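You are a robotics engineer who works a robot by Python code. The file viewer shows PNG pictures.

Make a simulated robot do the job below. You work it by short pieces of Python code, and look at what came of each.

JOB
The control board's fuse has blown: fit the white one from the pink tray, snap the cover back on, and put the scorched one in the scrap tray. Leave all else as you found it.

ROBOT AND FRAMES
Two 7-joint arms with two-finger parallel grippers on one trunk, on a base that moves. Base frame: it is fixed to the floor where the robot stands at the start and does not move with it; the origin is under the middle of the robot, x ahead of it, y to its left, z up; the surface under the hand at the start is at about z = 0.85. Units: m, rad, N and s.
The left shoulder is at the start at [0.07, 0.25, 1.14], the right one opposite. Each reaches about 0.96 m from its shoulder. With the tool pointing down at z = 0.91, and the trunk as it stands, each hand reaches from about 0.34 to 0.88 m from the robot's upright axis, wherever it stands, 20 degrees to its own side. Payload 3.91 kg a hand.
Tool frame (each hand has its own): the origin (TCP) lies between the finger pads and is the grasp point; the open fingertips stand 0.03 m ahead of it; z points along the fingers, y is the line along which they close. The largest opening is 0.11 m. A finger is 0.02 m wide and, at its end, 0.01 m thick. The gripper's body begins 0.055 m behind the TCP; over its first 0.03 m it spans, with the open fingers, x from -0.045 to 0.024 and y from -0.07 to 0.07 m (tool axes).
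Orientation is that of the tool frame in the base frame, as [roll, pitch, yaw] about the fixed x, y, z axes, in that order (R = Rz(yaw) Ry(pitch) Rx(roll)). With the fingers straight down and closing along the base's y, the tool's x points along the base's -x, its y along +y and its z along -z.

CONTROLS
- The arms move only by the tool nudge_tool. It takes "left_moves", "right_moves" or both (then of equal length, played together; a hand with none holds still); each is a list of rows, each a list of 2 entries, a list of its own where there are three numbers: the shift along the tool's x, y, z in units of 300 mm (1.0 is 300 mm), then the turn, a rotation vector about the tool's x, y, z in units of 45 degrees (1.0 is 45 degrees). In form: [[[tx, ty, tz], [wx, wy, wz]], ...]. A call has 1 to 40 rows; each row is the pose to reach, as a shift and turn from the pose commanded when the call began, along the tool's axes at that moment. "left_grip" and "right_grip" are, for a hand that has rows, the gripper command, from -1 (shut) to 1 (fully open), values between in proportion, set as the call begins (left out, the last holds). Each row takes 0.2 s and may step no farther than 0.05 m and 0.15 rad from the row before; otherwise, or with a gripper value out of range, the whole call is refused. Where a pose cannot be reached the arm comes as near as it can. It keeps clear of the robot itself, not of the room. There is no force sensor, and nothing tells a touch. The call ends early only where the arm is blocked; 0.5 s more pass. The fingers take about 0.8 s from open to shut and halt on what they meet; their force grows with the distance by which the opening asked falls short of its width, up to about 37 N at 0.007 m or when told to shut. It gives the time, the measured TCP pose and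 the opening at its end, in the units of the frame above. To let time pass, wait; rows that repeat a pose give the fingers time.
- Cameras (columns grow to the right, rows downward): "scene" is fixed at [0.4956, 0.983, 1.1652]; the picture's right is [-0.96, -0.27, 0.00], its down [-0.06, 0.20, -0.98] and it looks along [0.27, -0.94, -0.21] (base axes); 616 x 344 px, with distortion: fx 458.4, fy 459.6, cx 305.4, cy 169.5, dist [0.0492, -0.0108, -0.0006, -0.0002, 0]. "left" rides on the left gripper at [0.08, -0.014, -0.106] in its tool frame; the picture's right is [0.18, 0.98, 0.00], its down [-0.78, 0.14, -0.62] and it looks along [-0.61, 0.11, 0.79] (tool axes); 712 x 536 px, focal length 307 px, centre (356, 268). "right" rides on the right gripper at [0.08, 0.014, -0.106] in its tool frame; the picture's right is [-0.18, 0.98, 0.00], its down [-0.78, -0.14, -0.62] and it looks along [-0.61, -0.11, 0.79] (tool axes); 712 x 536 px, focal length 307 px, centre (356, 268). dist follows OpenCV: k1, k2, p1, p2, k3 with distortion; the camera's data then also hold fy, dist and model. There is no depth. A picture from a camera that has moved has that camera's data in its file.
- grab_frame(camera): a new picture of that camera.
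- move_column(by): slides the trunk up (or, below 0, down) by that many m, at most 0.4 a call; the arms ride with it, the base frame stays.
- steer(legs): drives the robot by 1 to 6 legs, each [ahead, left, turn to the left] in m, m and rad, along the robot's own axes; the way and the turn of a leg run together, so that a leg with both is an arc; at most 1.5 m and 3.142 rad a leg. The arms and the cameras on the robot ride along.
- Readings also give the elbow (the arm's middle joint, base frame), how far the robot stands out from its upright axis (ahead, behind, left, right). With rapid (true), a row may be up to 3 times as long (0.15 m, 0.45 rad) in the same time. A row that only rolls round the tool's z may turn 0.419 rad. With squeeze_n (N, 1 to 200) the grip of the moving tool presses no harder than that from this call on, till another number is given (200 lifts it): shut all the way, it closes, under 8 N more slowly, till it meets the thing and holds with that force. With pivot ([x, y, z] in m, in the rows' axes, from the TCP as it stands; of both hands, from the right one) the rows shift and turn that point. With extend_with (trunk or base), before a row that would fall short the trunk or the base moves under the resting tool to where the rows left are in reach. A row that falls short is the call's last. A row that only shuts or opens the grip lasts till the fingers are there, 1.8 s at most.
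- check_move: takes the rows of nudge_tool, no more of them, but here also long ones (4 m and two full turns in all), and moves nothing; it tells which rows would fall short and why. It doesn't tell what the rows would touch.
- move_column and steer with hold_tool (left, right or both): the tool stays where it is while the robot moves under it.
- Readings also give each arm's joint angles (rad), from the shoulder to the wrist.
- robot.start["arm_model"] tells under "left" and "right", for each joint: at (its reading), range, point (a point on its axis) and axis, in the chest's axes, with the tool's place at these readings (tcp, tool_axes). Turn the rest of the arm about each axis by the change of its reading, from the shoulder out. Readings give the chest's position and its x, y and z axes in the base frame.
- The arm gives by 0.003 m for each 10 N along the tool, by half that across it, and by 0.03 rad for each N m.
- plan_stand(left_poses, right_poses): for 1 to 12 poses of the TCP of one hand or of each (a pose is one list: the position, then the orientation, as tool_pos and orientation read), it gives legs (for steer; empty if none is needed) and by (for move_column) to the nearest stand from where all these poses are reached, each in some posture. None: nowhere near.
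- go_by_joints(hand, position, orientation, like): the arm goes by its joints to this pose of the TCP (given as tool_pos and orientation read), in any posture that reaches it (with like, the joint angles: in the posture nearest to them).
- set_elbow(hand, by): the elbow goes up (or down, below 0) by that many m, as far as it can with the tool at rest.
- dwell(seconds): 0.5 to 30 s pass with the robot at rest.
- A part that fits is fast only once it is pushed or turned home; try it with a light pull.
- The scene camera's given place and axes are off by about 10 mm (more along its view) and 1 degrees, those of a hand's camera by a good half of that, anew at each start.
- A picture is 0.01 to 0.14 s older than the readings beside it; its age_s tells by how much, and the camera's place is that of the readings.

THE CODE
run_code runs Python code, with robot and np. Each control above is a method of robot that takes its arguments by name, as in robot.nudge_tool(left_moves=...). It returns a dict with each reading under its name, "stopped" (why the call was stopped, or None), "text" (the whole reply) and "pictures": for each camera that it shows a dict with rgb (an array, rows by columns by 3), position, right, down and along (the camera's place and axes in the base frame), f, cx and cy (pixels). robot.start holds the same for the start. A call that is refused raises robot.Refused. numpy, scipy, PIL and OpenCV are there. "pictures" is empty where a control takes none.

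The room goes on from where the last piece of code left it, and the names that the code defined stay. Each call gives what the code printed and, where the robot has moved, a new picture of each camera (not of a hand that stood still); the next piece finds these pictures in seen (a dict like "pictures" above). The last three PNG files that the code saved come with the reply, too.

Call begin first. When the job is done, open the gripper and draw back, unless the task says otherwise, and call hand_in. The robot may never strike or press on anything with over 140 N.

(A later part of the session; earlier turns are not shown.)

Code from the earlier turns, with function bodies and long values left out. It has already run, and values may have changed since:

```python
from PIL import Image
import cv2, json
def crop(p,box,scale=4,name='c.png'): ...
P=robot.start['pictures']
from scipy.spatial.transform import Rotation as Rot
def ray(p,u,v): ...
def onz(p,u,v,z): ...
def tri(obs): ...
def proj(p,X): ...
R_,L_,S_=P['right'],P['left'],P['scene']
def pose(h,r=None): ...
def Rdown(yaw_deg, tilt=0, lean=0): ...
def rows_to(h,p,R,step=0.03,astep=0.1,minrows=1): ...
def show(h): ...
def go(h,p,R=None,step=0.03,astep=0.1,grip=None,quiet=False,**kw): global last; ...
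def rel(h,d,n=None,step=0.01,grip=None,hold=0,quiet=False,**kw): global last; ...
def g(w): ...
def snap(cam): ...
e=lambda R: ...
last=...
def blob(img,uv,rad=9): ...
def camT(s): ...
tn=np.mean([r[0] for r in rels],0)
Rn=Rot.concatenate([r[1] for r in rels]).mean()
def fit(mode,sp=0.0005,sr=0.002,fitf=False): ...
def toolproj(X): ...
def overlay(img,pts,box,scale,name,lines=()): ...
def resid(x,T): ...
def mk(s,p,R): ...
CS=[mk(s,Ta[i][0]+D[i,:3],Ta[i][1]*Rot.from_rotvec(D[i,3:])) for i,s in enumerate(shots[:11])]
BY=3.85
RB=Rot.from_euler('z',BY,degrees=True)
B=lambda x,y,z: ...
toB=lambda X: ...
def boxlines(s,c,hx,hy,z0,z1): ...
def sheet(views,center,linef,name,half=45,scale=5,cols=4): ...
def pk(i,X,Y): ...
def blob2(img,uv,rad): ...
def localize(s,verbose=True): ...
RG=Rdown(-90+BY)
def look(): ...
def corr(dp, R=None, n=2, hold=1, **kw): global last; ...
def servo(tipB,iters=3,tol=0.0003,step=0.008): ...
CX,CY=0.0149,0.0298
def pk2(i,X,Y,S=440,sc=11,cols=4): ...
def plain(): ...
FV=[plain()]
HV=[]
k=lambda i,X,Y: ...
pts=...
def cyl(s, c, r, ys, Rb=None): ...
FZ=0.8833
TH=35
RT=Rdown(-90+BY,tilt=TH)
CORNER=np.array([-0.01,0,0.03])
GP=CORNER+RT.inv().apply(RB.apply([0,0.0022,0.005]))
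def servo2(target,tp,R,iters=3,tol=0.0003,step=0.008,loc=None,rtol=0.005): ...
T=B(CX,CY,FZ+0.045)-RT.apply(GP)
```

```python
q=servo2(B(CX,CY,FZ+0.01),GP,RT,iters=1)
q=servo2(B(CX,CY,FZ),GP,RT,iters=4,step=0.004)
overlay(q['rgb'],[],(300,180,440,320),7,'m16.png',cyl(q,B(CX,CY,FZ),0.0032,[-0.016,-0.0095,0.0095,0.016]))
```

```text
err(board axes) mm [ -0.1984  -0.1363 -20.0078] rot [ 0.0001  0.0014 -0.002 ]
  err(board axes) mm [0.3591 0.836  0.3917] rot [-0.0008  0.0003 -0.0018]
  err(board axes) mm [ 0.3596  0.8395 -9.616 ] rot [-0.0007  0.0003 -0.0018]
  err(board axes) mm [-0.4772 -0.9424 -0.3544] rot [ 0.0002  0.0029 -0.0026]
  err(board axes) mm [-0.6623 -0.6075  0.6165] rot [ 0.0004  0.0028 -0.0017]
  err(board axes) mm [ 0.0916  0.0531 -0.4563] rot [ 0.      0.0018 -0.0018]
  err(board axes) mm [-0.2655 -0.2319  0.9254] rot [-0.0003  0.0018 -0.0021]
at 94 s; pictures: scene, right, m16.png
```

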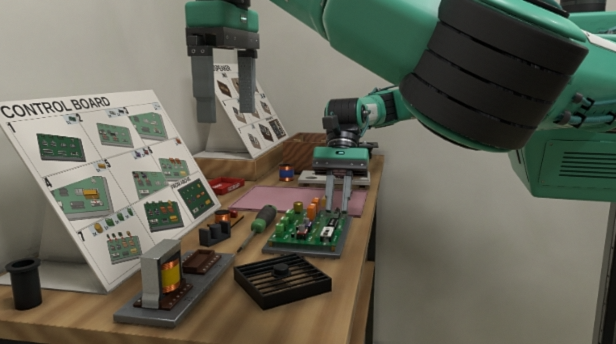

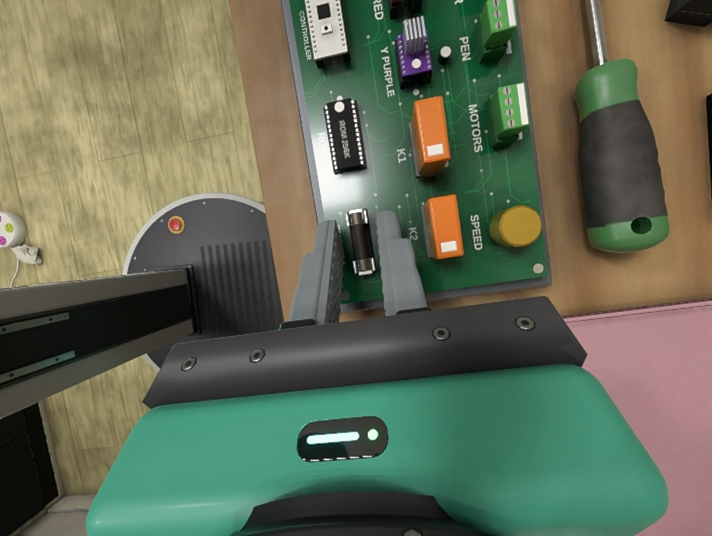

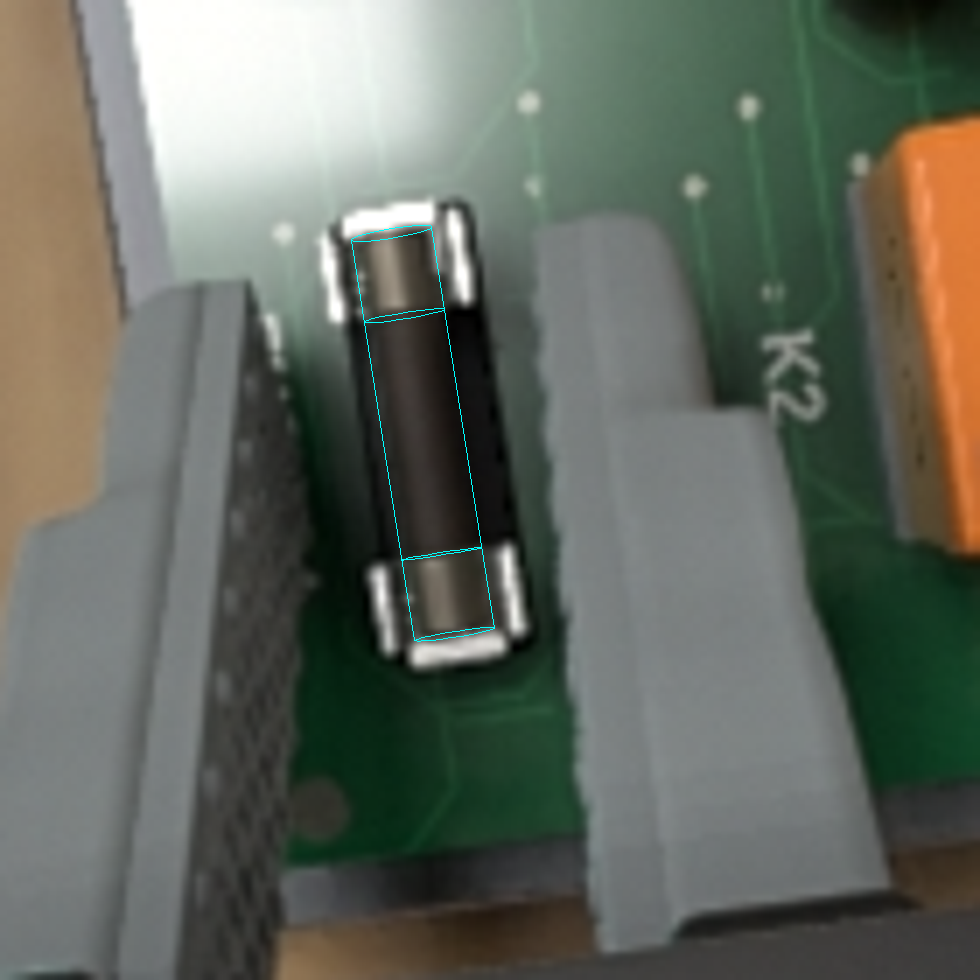

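```python
def where(tp=None):
    q=localize(snap('right'),False); tp=GP if tp is None else tp
    print('  point in holder frame mm',(toB(q['tp']+q['tR'].apply(tp))-[CX,CY,FZ])*1000,'rot',(RT.inv()*q['tR']).as_rotvec(),'gap',last['right_finger_gap']); return q
corr(RB.apply([-0.0001,-0.0003,0.0006]),n=1); q=where()
rel('right',[0,0,0],grip=-1,hold=5,squeeze_n=20); q=where(); old_grip=q
overlay(q['rgb'],[],(300,180,440,320),7,'m17.png',cyl(q,B(CX,CY,FZ),0.0032,[-0.016,-0.0095,0.0095,0.016]))
```

```text
point in holder frame mm [ 0.0148 -0.3284 -0.1711] rot [ 0.0001 -0.0016  0.002 ] gap 0.0204
right pos [0.6782 0.0946 0.908 ] rpy [-3.134 -0.608  1.633] gap 0.005 stopped None t 97.2
  point in holder frame mm [ 0.105   0.257  -0.0033] rot [ 0.0051 -0.0026  0.0037] gap 0.005
at 97 s; pictures: scene, right, m17.png
```

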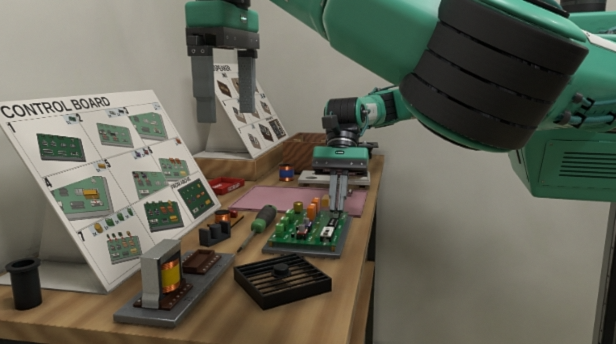

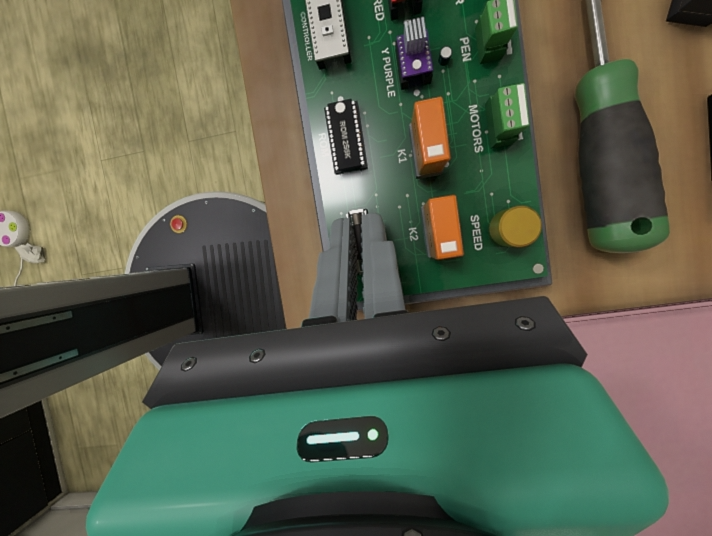

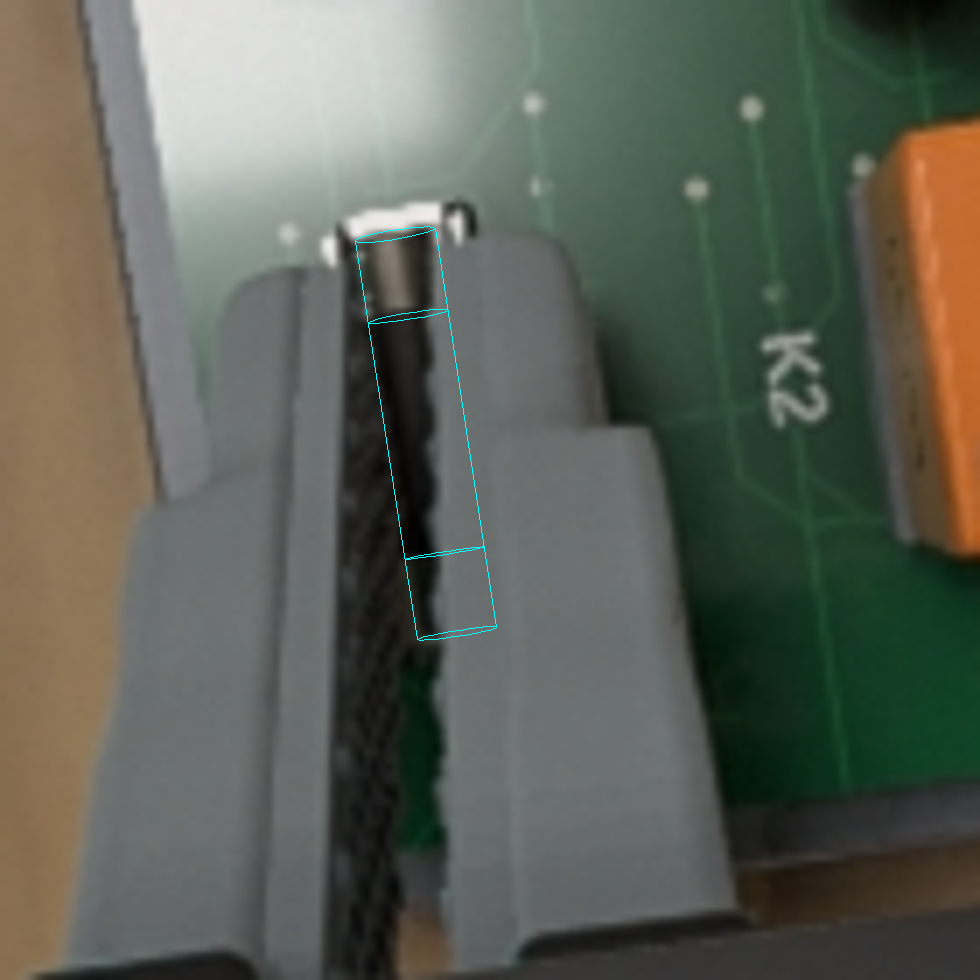

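```python
ims=[]
for d in (0.003,0.003,0.004,0.02):
    rel('right',[0,0,d],n=4,quiet=True); ims.append(where())
W=Image.new('RGB',(1920,900))
for i,s in enumerate(ims): W.paste(overlay(s['rgb'],[],(320,170,400,320),6,None),(480*i,0))
W.save('m18.png')
```

```text
point in holder frame mm [-0.595  -0.5545  3.4812] rot [ 0.0038 -0.0046  0.004 ] gap 0.005
  point in holder frame mm [-1.7175 -0.8701  6.025 ] rot [ 0.0039 -0.003   0.0037] gap 0.005
  point in holder frame mm [-0.9402 -0.7447  9.244 ] rot [ 0.0045 -0.0034  0.0039] gap 0.005
  point in holder frame mm [-0.7458 -0.1919 30.6339] rot [ 0.0038 -0.003   0.0034] gap 0.005
at 102 s; pictures: scene, right, m18.png
```

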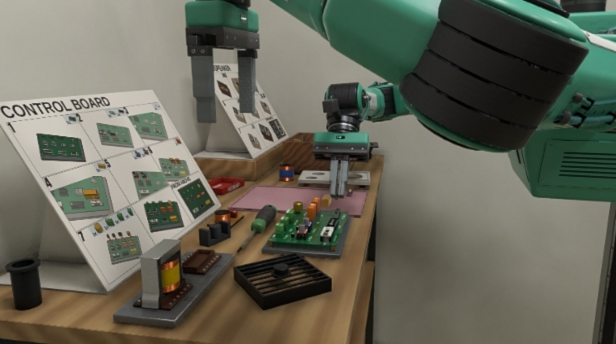

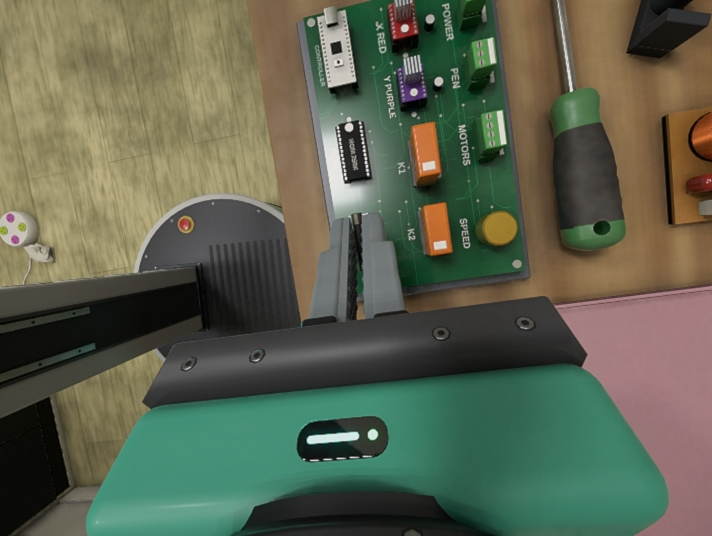

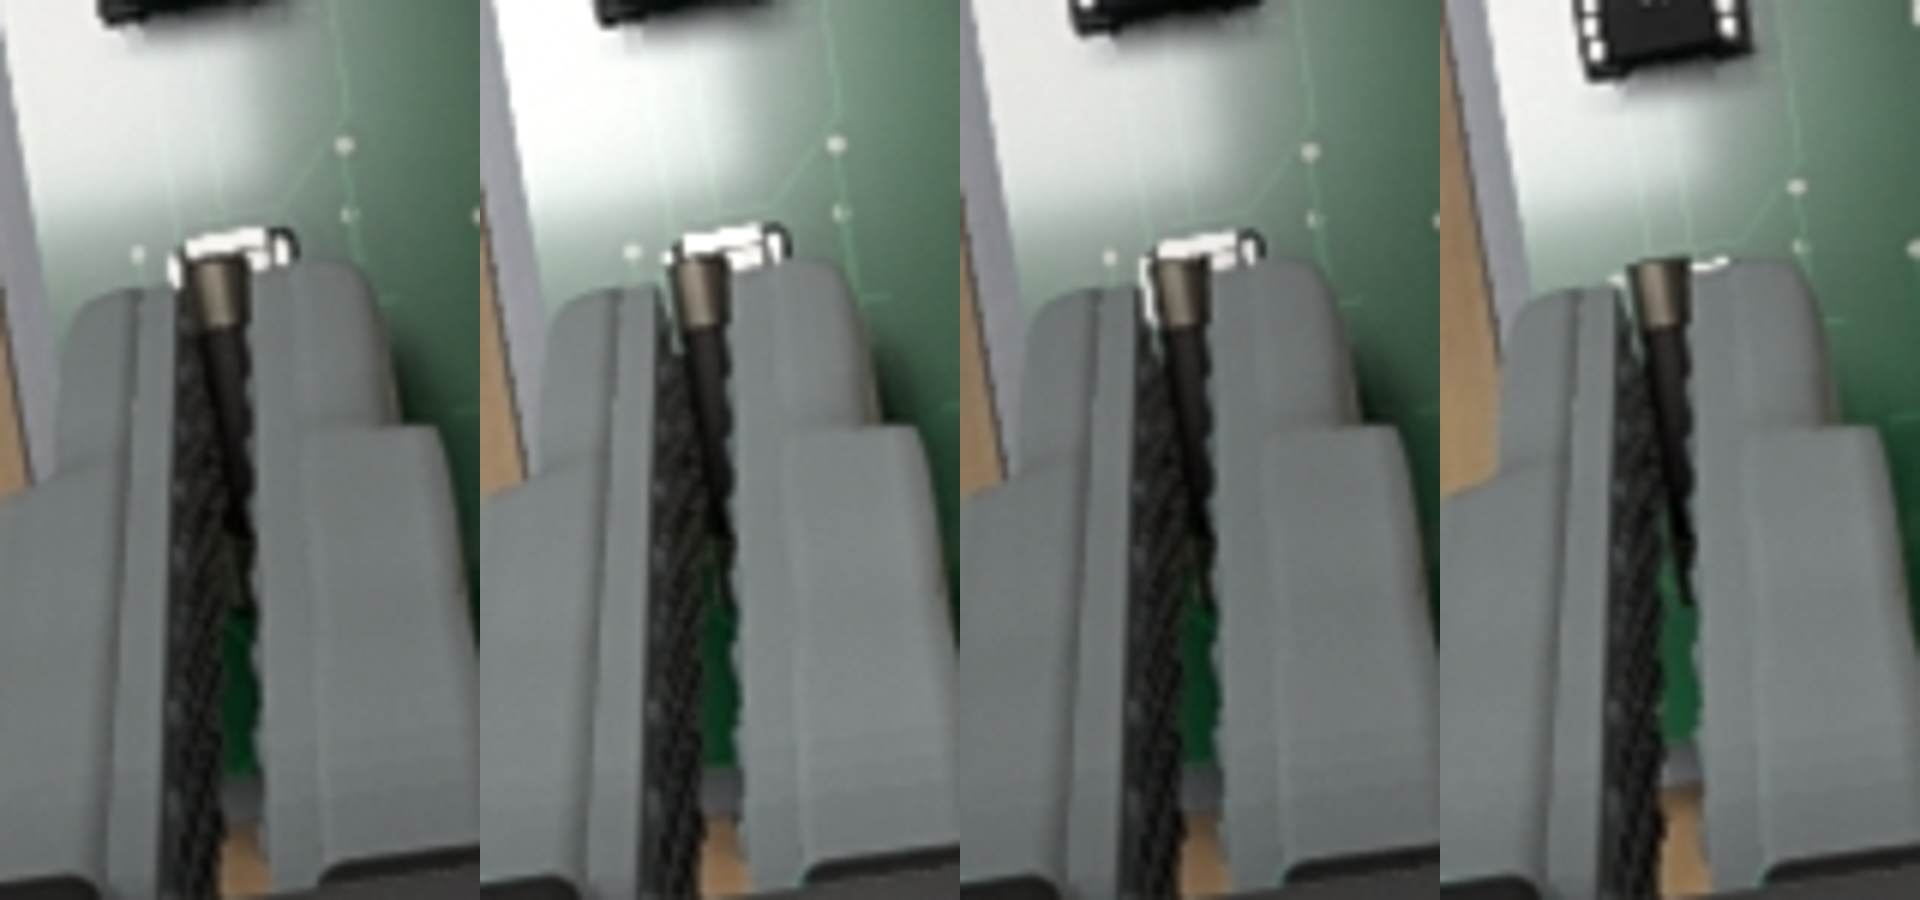

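```python
print('coil top',tri([(CS[4],212/2,808/2),(S_,150+547/4,120+180/4)]))
print('baffle corner',tri([(CS[4],292/2,714/2),(mk(P['right'],camT(P['right'])[0]-(camT(P['right'])[1]*Rn.inv()).apply(tn),camT(P['right'])[1]*Rn.inv()),325,303)]))
print('baffle front corner',tri([(FV[3],189,172),(mk(P['right'],camT(P['right'])[0]-(camT(P['right'])[1]*Rn.inv()).apply(tn),camT(P['right'])[1]*Rn.inv()),263,194)]))
vs=FV; og=[(280,250),(301,165),(292,152),(283,157)]
k=lambda i,X,Y: pk2(i,X,Y,450,5,4)
a,r=tri([k(1,664,213),k(2,1141,228),k(3,1600,246)]);print(a,r)
b,r=tri([k(1,692,337),k(2,1076,346),k(3,1462,281)]);print(b,r)
print((a+b)/2,np.degrees(np.arctan2(-(a-b)[0],(a-b)[1])))
WF=(a+b)/2
sheet(FV[1:],WF,lambda s:cyl(s,WF-[0,0,0.001],0.0032,[-0.016,-0.0095,0.0095,0.016],Rot.from_euler('z',0,degrees=True)),'m19.png',half=42,scale=7,cols=3)
```

```text
coil top (array([ 0.8955, -0.2431,  0.8998]), [0.0072, 0.0072])
baffle corner (array([ 0.84  , -0.1673,  0.8719]), [0.0002, 0.0002])
baffle front corner (array([ 0.6527, -0.1987,  0.86  ]), [0.0005, 0.0005])
[ 0.6895 -0.1156  0.8633] [0.0015, 0.0006, 0.0009]
[ 0.6908 -0.1345  0.8642] [0.0016, 0.001, 0.0008]
[ 0.6901 -0.1251  0.8637] 4.00905837951666
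0 (np.int64(305), np.int64(180)); 1 (np.int64(291), np.int64(166)); 2 (np.int64(278), np.int64(167));
at 102 s; pictures: m19.png
```

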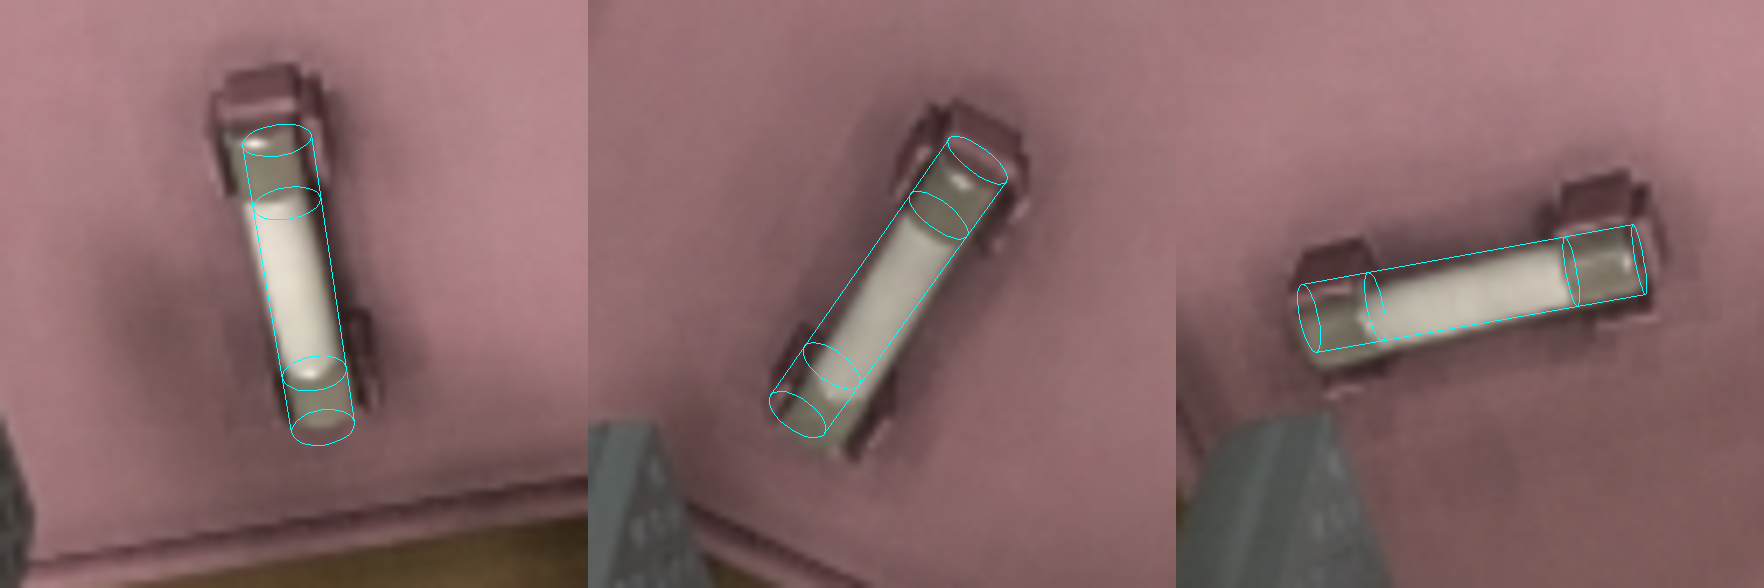

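```python
PK=np.array([0.79,-0.078,0.859])
rel('right',[0,0,0.03],step=0.015)
go('right',PK+[0,0,0.07]-RT.apply(GP),RT,step=0.02)
qa=plain()
go('right',PK+[0,0,0.012]-RT.apply(GP),RT,step=0.012)
go('right',PK+[0,0,0.002]-RT.apply(GP),RT,step=0.004)
qb=plain(); print('corner',qb['tp']+qb['tR'].apply(CORNER), pose('right')[0]+pose('right')[1].apply(CORNER))
Image.fromarray(qa['rgb']).resize((1424,1072),Image.BICUBIC).save('m20.png')
```

```text
right pos [0.6757 0.0929 0.9697] rpy [-3.134 -0.608  1.633] gap 0.005 stopped None t 102.7
right pos [ 0.7918 -0.0888  0.9532] rpy [ 3.14  -0.61   1.639] gap 0.005 stopped None t 105.5
right pos [ 0.791  -0.0857  0.8958] rpy [ 3.14  -0.61   1.639] gap 0.005 stopped None t 106.8
right pos [ 0.7904 -0.0902  0.8855] rpy [ 3.14  -0.61   1.639] gap 0.005 stopped None t 107.8
corner [ 0.7904 -0.0821  0.8569] [ 0.7898 -0.0812  0.8552]
at 108 s; pictures: scene, right, m20.png
```

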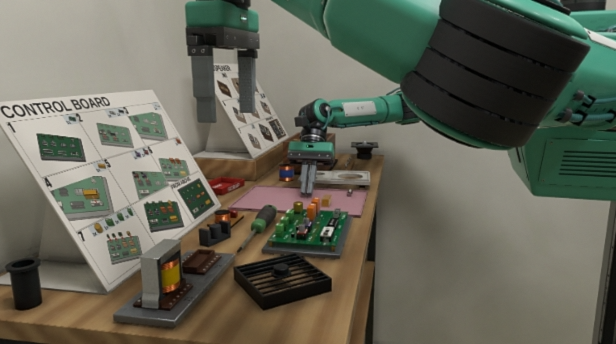

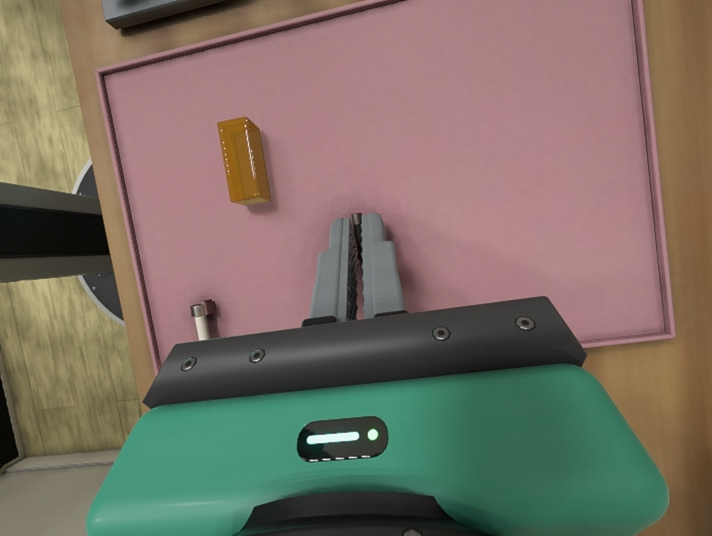

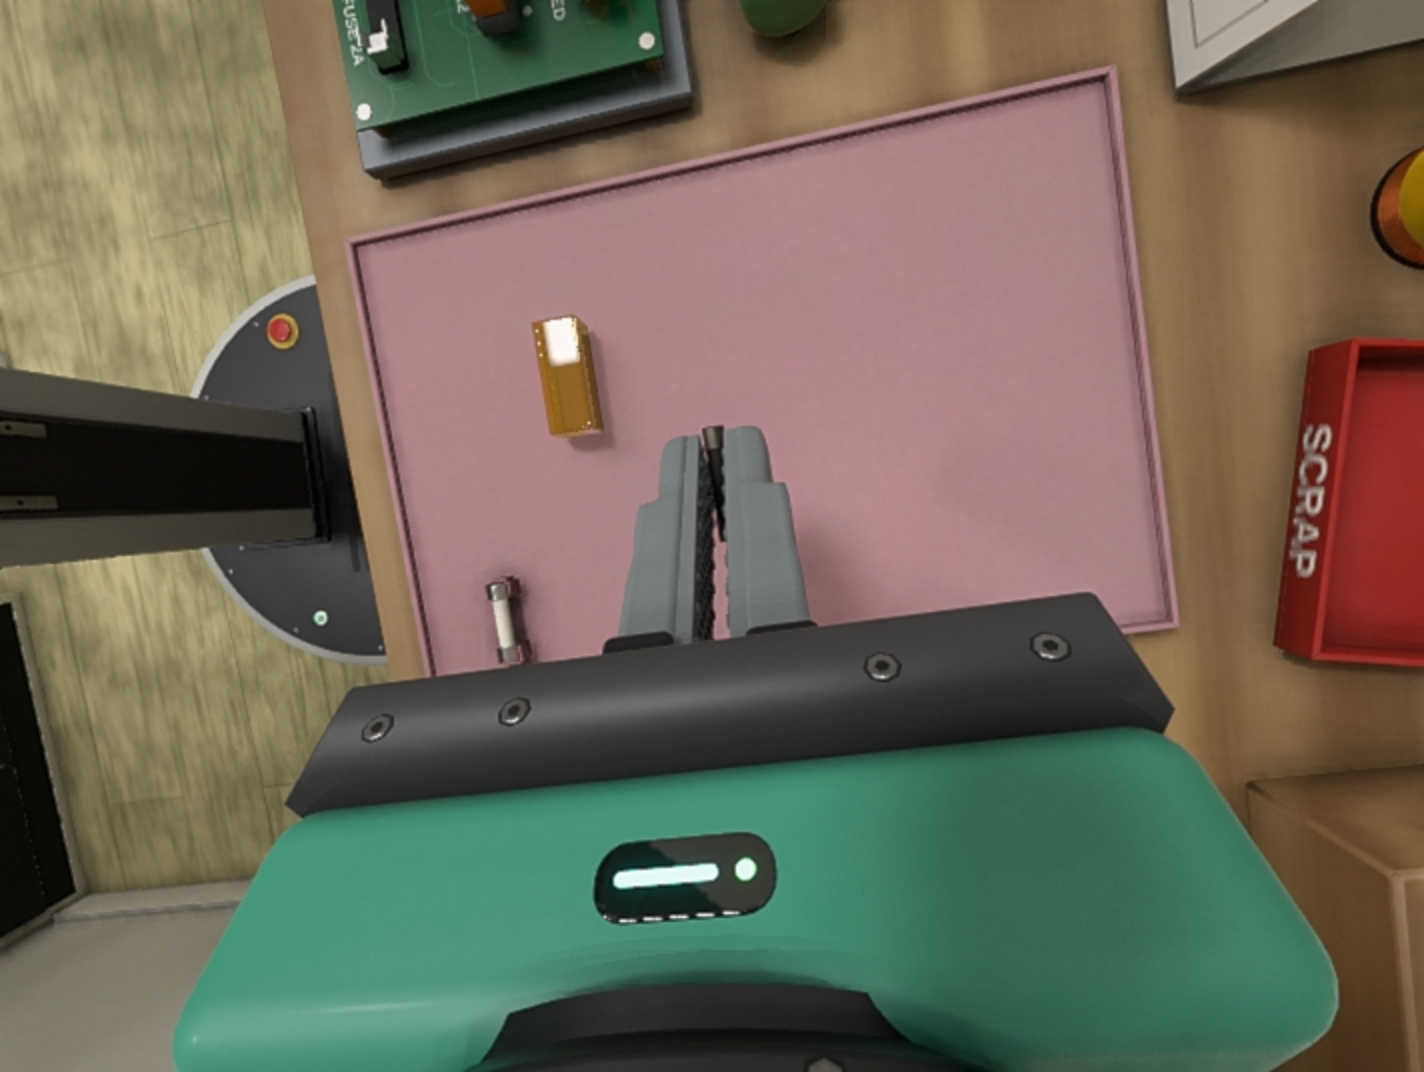

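```python
rel('right',[0,0,-0.002],n=2,hold=1)
rel('right',[0,0,0],grip=g(0.009),hold=5)
a=plain()
rel('right',[0,0,0],grip=g(0.02),hold=4)
b=plain()
rel('right',[0,0,0.05],step=0.01)
c=plain()
W=Image.new('RGB',(1800,800))
for i,s in enumerate((a,b,c)): W.paste(overlay(s['rgb'],[],(300,160,420,320),5,None),(600*i,0))
W.save('m21.png')
```

```text
right pos [ 0.7903 -0.0898  0.8843] rpy [ 3.14  -0.61   1.639] gap 0.005 stopped None t 108.5
right pos [ 0.7892 -0.0908  0.8852] rpy [-3.14  -0.616  1.635] gap 0.0101 stopped None t 109.9
right pos [ 0.7892 -0.0904  0.8853] rpy [-3.139 -0.616  1.635] gap 0.0203 stopped None t 111.3
right pos [ 0.7892 -0.0916  0.933 ] rpy [-3.139 -0.616  1.635] gap 0.0203 stopped None t 113.3
at 113 s; pictures: scene, right, m21.png
```

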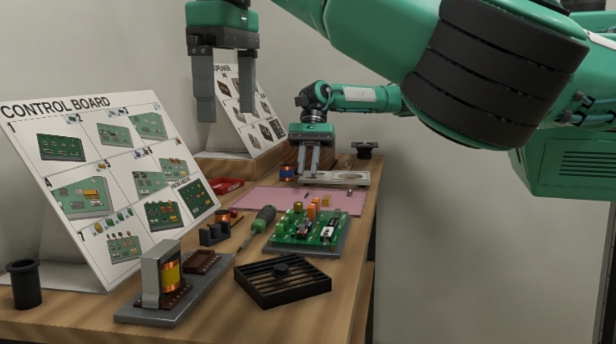

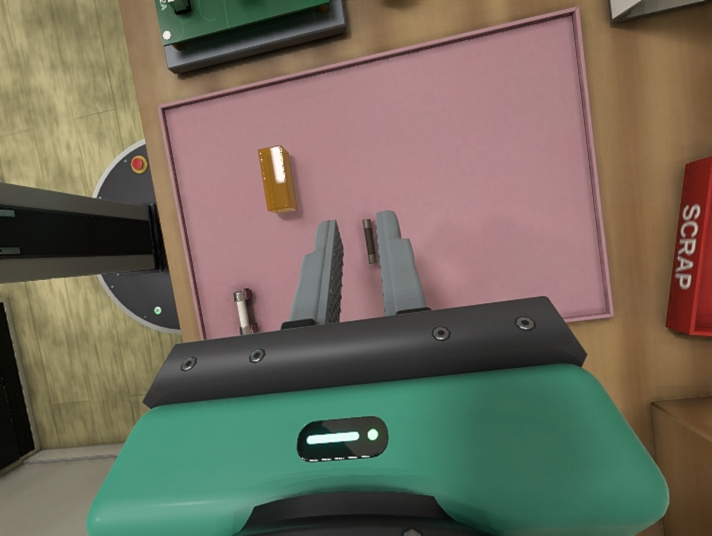

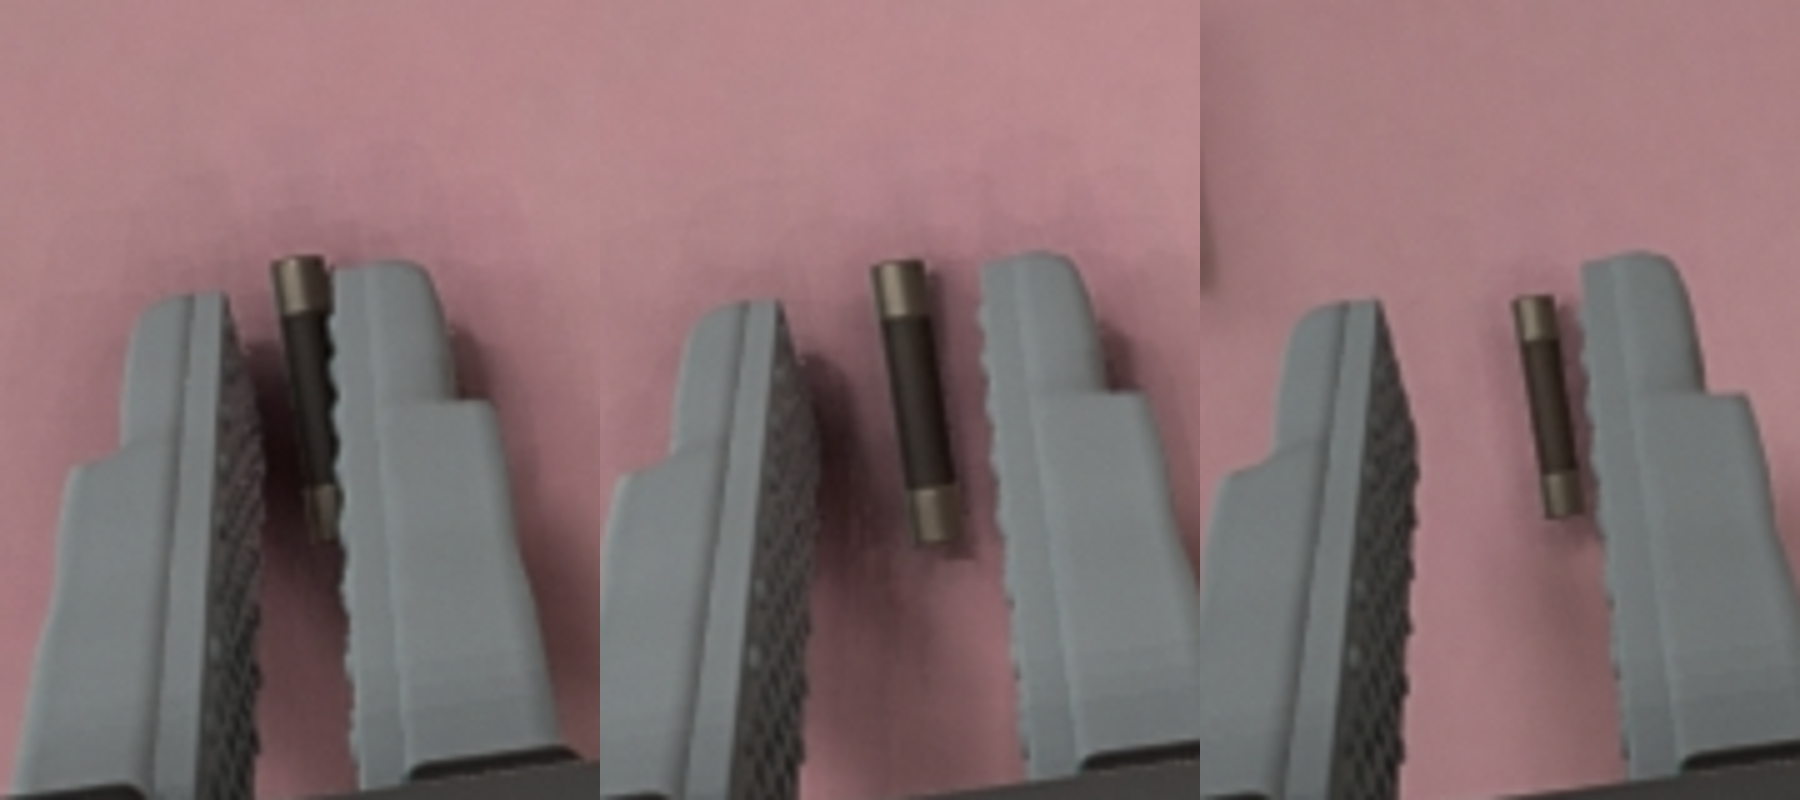

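```python
WF=np.array([0.6900,-0.1248,0.863])
go('right',WF+[0,0,0.05]-RT.apply(GP),RT,step=0.02)
w1=plain()
go('right',WF+[0,0,0.018]-RT.apply(GP),RT,step=0.01)
w2=plain()
sheet([w1,w2],WF,lambda s:cyl(s,WF,0.0032,[-0.016,-0.0095,0.0095,0.016]),'m22.png',half=45,scale=10,cols=2)
```

```text
right pos [ 0.691  -0.1357  0.939 ] rpy [ 3.139 -0.605  1.635] gap 0.0203 stopped None t 115.0
right pos [ 0.6921 -0.1369  0.9075] rpy [-3.138 -0.614  1.643] gap 0.0203 stopped None t 116.2
0 (np.int64(320), np.int64(198)); 1 (np.int64(315), np.int64(197));
at 116 s; pictures: scene, right, m22.png
```

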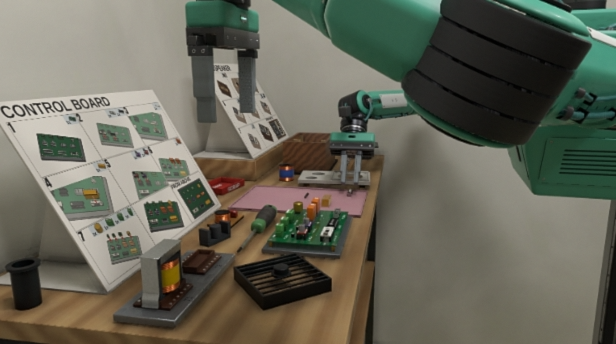

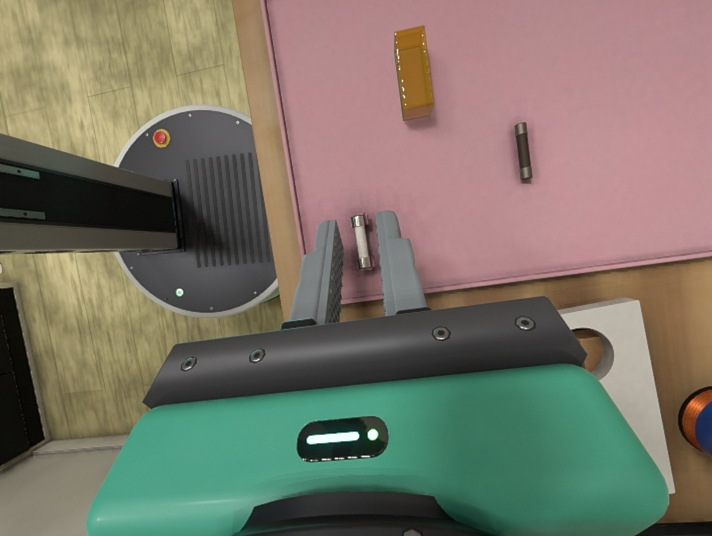

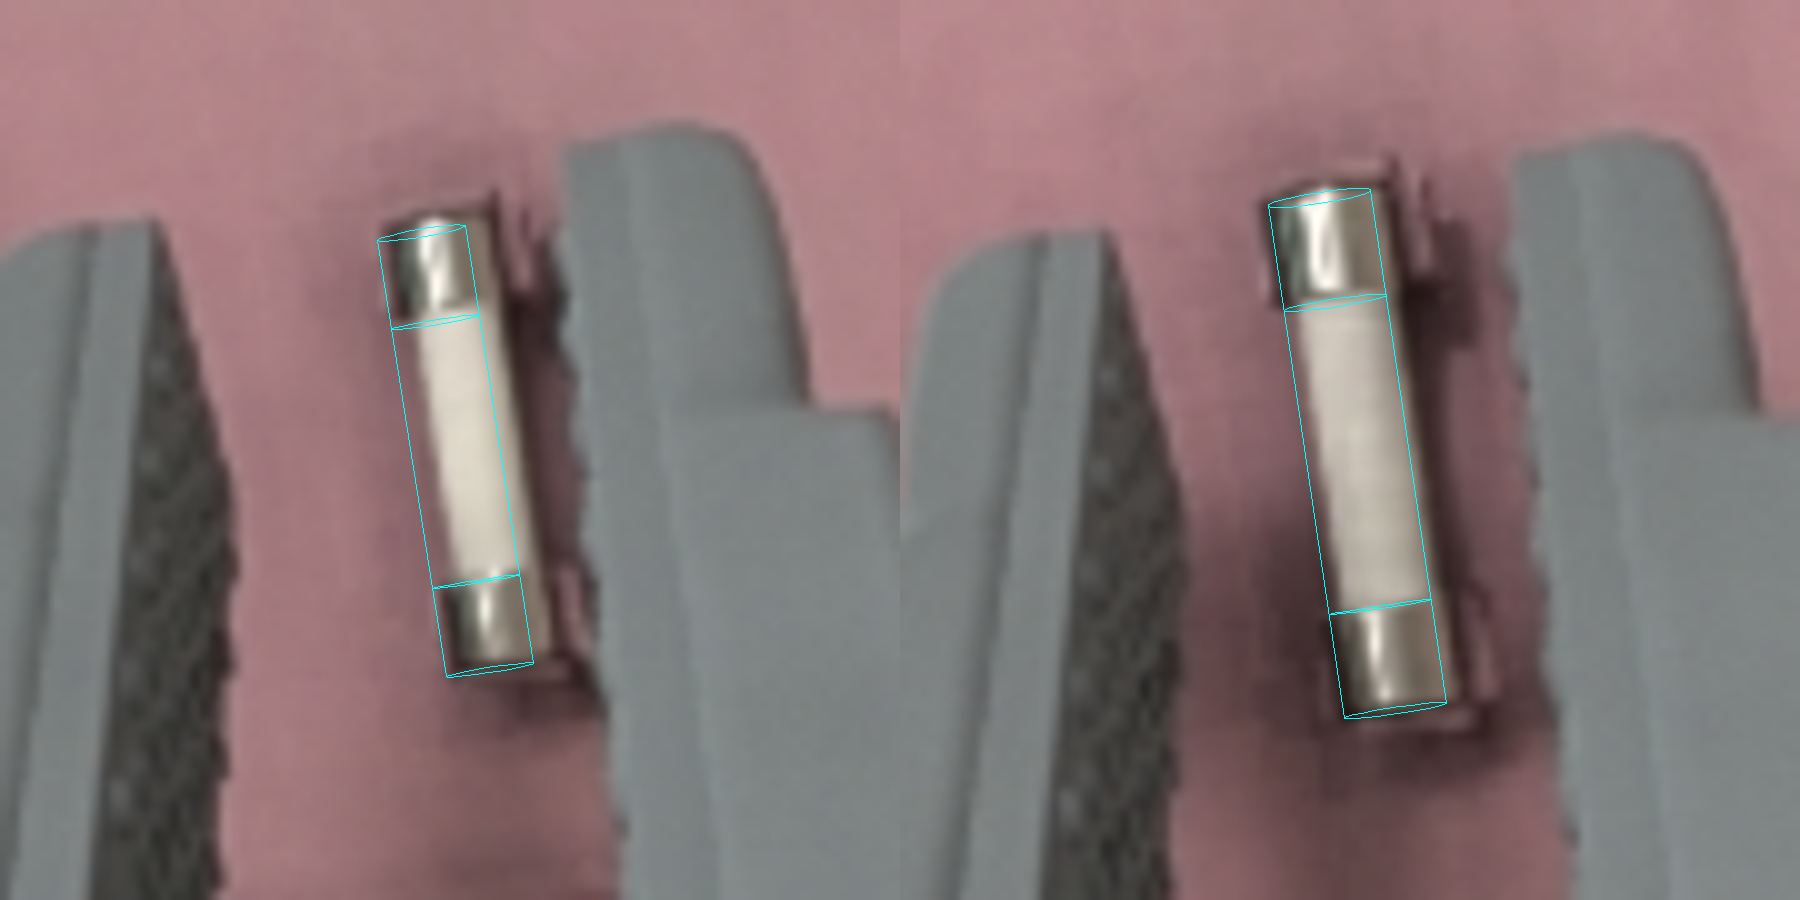

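```python
def whitec(s,guess):
    u,v=np.round(proj(s,guess)).astype(int); h=32
    pa=s['rgb'][v-h:v+h,u-h:u+h].astype(np.float32)
    pa=cv2.resize(pa,None,fx=4,fy=4,interpolation=cv2.INTER_CUBIC)
    R_,G_,B_=pa[...,0],pa[...,1],pa[...,2]
    m=(G_>135)&(R_-G_<22)&(R_-B_>8)
    m=cv2.morphologyEx(m.astype(np.uint8),cv2.MORPH_OPEN,cv2.getStructuringElement(cv2.MORPH_ELLIPSE,(19,19)))
    n,lab,st,ce=cv2.connectedComponentsWithStats(m); j=1+np.argmax(st[1:,4])
    return (ce[j]+.5)/4-.5+[u-h,v-h]
ob=[(s,*whitec(s,WF)) for s in FV[1:]+[w1,w2,qa]]
print([o[1:] for o in ob]); X,r=tri(ob); print(X,r)
print([onz(o[0],o[1],o[2],0.863) for o in ob])
```

```text
[(np.float64(346.23140907697024), np.float64(220.42452468567924)), (np.float64(332.357578125), np.float64(210.7296875)), (np.float64(319.1840032590983), np.float64(209.30024443237372)), (np.float64(366.79654178674355), np.float64(241.64978386167147)), (np.float64(360.81890356977283), np.float64(241.61978442280946)), (np.float64(250.65652678194854), np.float64(311.4360501897933))]
[ 0.6907 -0.125   0.8638] [0.0016, 0.0017, 0.0006, 0.0011, 0.0005, 0.001]
[array([ 0.6894, -0.1244,  0.863 ]), array([ 0.6912, -0.1272,  0.863 ]), array([ 0.691 , -0.1257,  0.863 ]), array([ 0.6913, -0.1241,  0.863 ]), array([ 0.6904, -0.1246,  0.863 ]), array([ 0.6914, -0.1252,  0.863 ])]
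at 116 s; pictures: none, as the robot has not moved
```

```python
WZ=0.8635; WF=np.array([0.6908,-0.1248,WZ])
def wf_err(dz=0):
    s=plain(); c=whitec(s,WF); X=onz(s,c[0],c[1],WZ)
    p,R=pose('right'); zavg=((s['tp']+s['tR'].apply(GP))[2]+(p+R.apply(GP))[2])/2
    e=X+[0,0,dz]-(s['tp']+s['tR'].apply(GP)); e[2]=WZ+dz-zavg
    print('  err mm',RB.inv().apply(e)*1000,'rot',(s['tR'].inv()*RT).as_rotvec(),'px',c); return s,e
s,e=wf_err(0.008); corr(e,(s['tR'].inv()*RT).as_rotvec(),n=3)
s,e=wf_err(0.0); corr(e,n=3)
for it in range(4):
    s,e=wf_err()
    if np.abs(e).max()<0.0004: break
    corr(e*0.7,n=1)
else: s,e=wf_err()
overlay(s['rgb'],[],(300,180,440,320),7,'m23.png',cyl(s,s['tp']+s['tR'].apply(GP),0.0032,[-0.016,-0.0095,0.0095,0.016]))
```

```text
err mm [ -1.6005   0.2467 -10.6692] rot [-0.0057 -0.0024  0.0043] px [360.7725 241.5866]
  err mm [ 1.2547 -0.1306 -7.2708] rot [ 0.0093 -0.0055  0.0018] px [363.7143 241.2855]
  err mm [-1.2892  5.7137  0.4618] rot [ 0.0055 -0.0058  0.003 ] px [356.5807 231.3425]
  err mm [-1.4704 -8.2741 -0.8651] rot [ 0.0076 -0.0048  0.0021] px [360.4371 256.1952]
  err mm [ 0.5146  2.6334 -0.0355] rot [ 0.0057 -0.0043  0.002 ] px [360.7184 236.3617]
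  err mm [-0.2707  0.5827 -0.6246] rot [ 0.0062 -0.0054  0.0023] px [359.9008 240.2349]
  err mm [ 0.0082  0.7411 -0.3243] rot [ 0.0089 -0.0053  0.0014] px [360.3419 239.8733]
at 121 s; pictures: scene, right, m23.png
```

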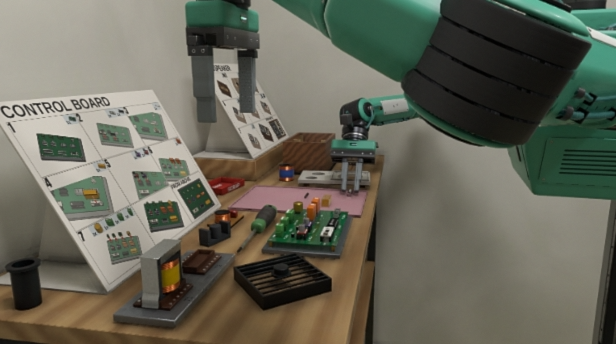

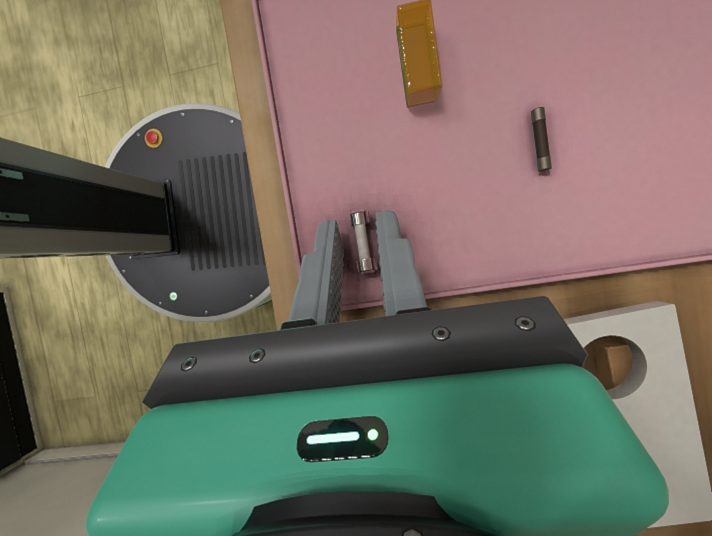

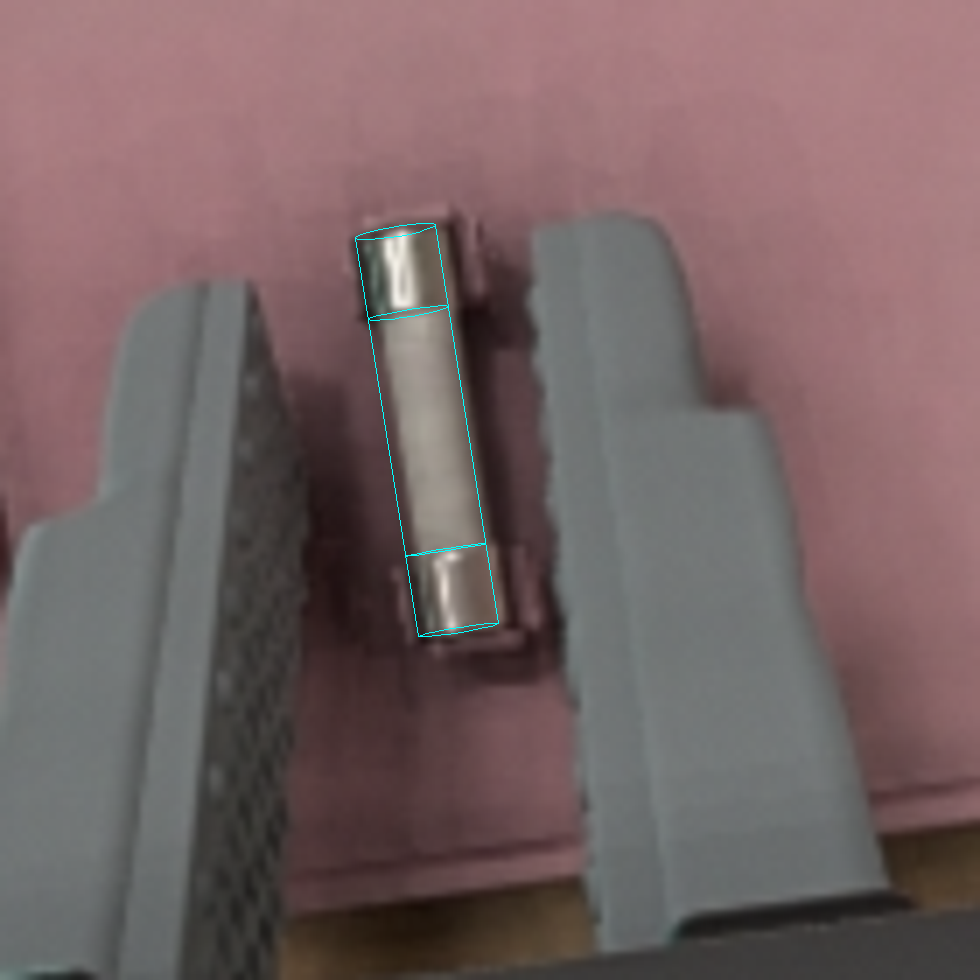

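```python
rel('right',[0,0,0],grip=-1,hold=5,squeeze_n=20); a=plain()
rel('right',[0,0,0.005],n=4); b=plain()
rel('right',[0,0,0.03],n=5); c=plain()
W=Image.new('RGB',(1920,900))
for i,s in enumerate((old_grip,a,b,c)): W.paste(overlay(s['rgb'],[],(320,170,400,320),6,None,cyl(s,s['tp']+s['tR'].apply(GP),0.0032,[-0.016,-0.0095,0.0095,0.016],s['tR']*RT.inv()*RB)),(480*i,0))
W.save('m24.png')
```

```text
right pos [ 0.6899 -0.1342  0.8905] rpy [ 3.132 -0.617  1.641] gap 0.0055 stopped None t 123.0
right pos [ 0.6906 -0.137   0.8927] rpy [ 3.136 -0.614  1.641] gap 0.0055 stopped None t 124.2
right pos [ 0.6903 -0.1368  0.9227] rpy [ 3.136 -0.614  1.641] gap 0.0055 stopped None t 125.5
at 126 s; pictures: scene, right, m24.png
```

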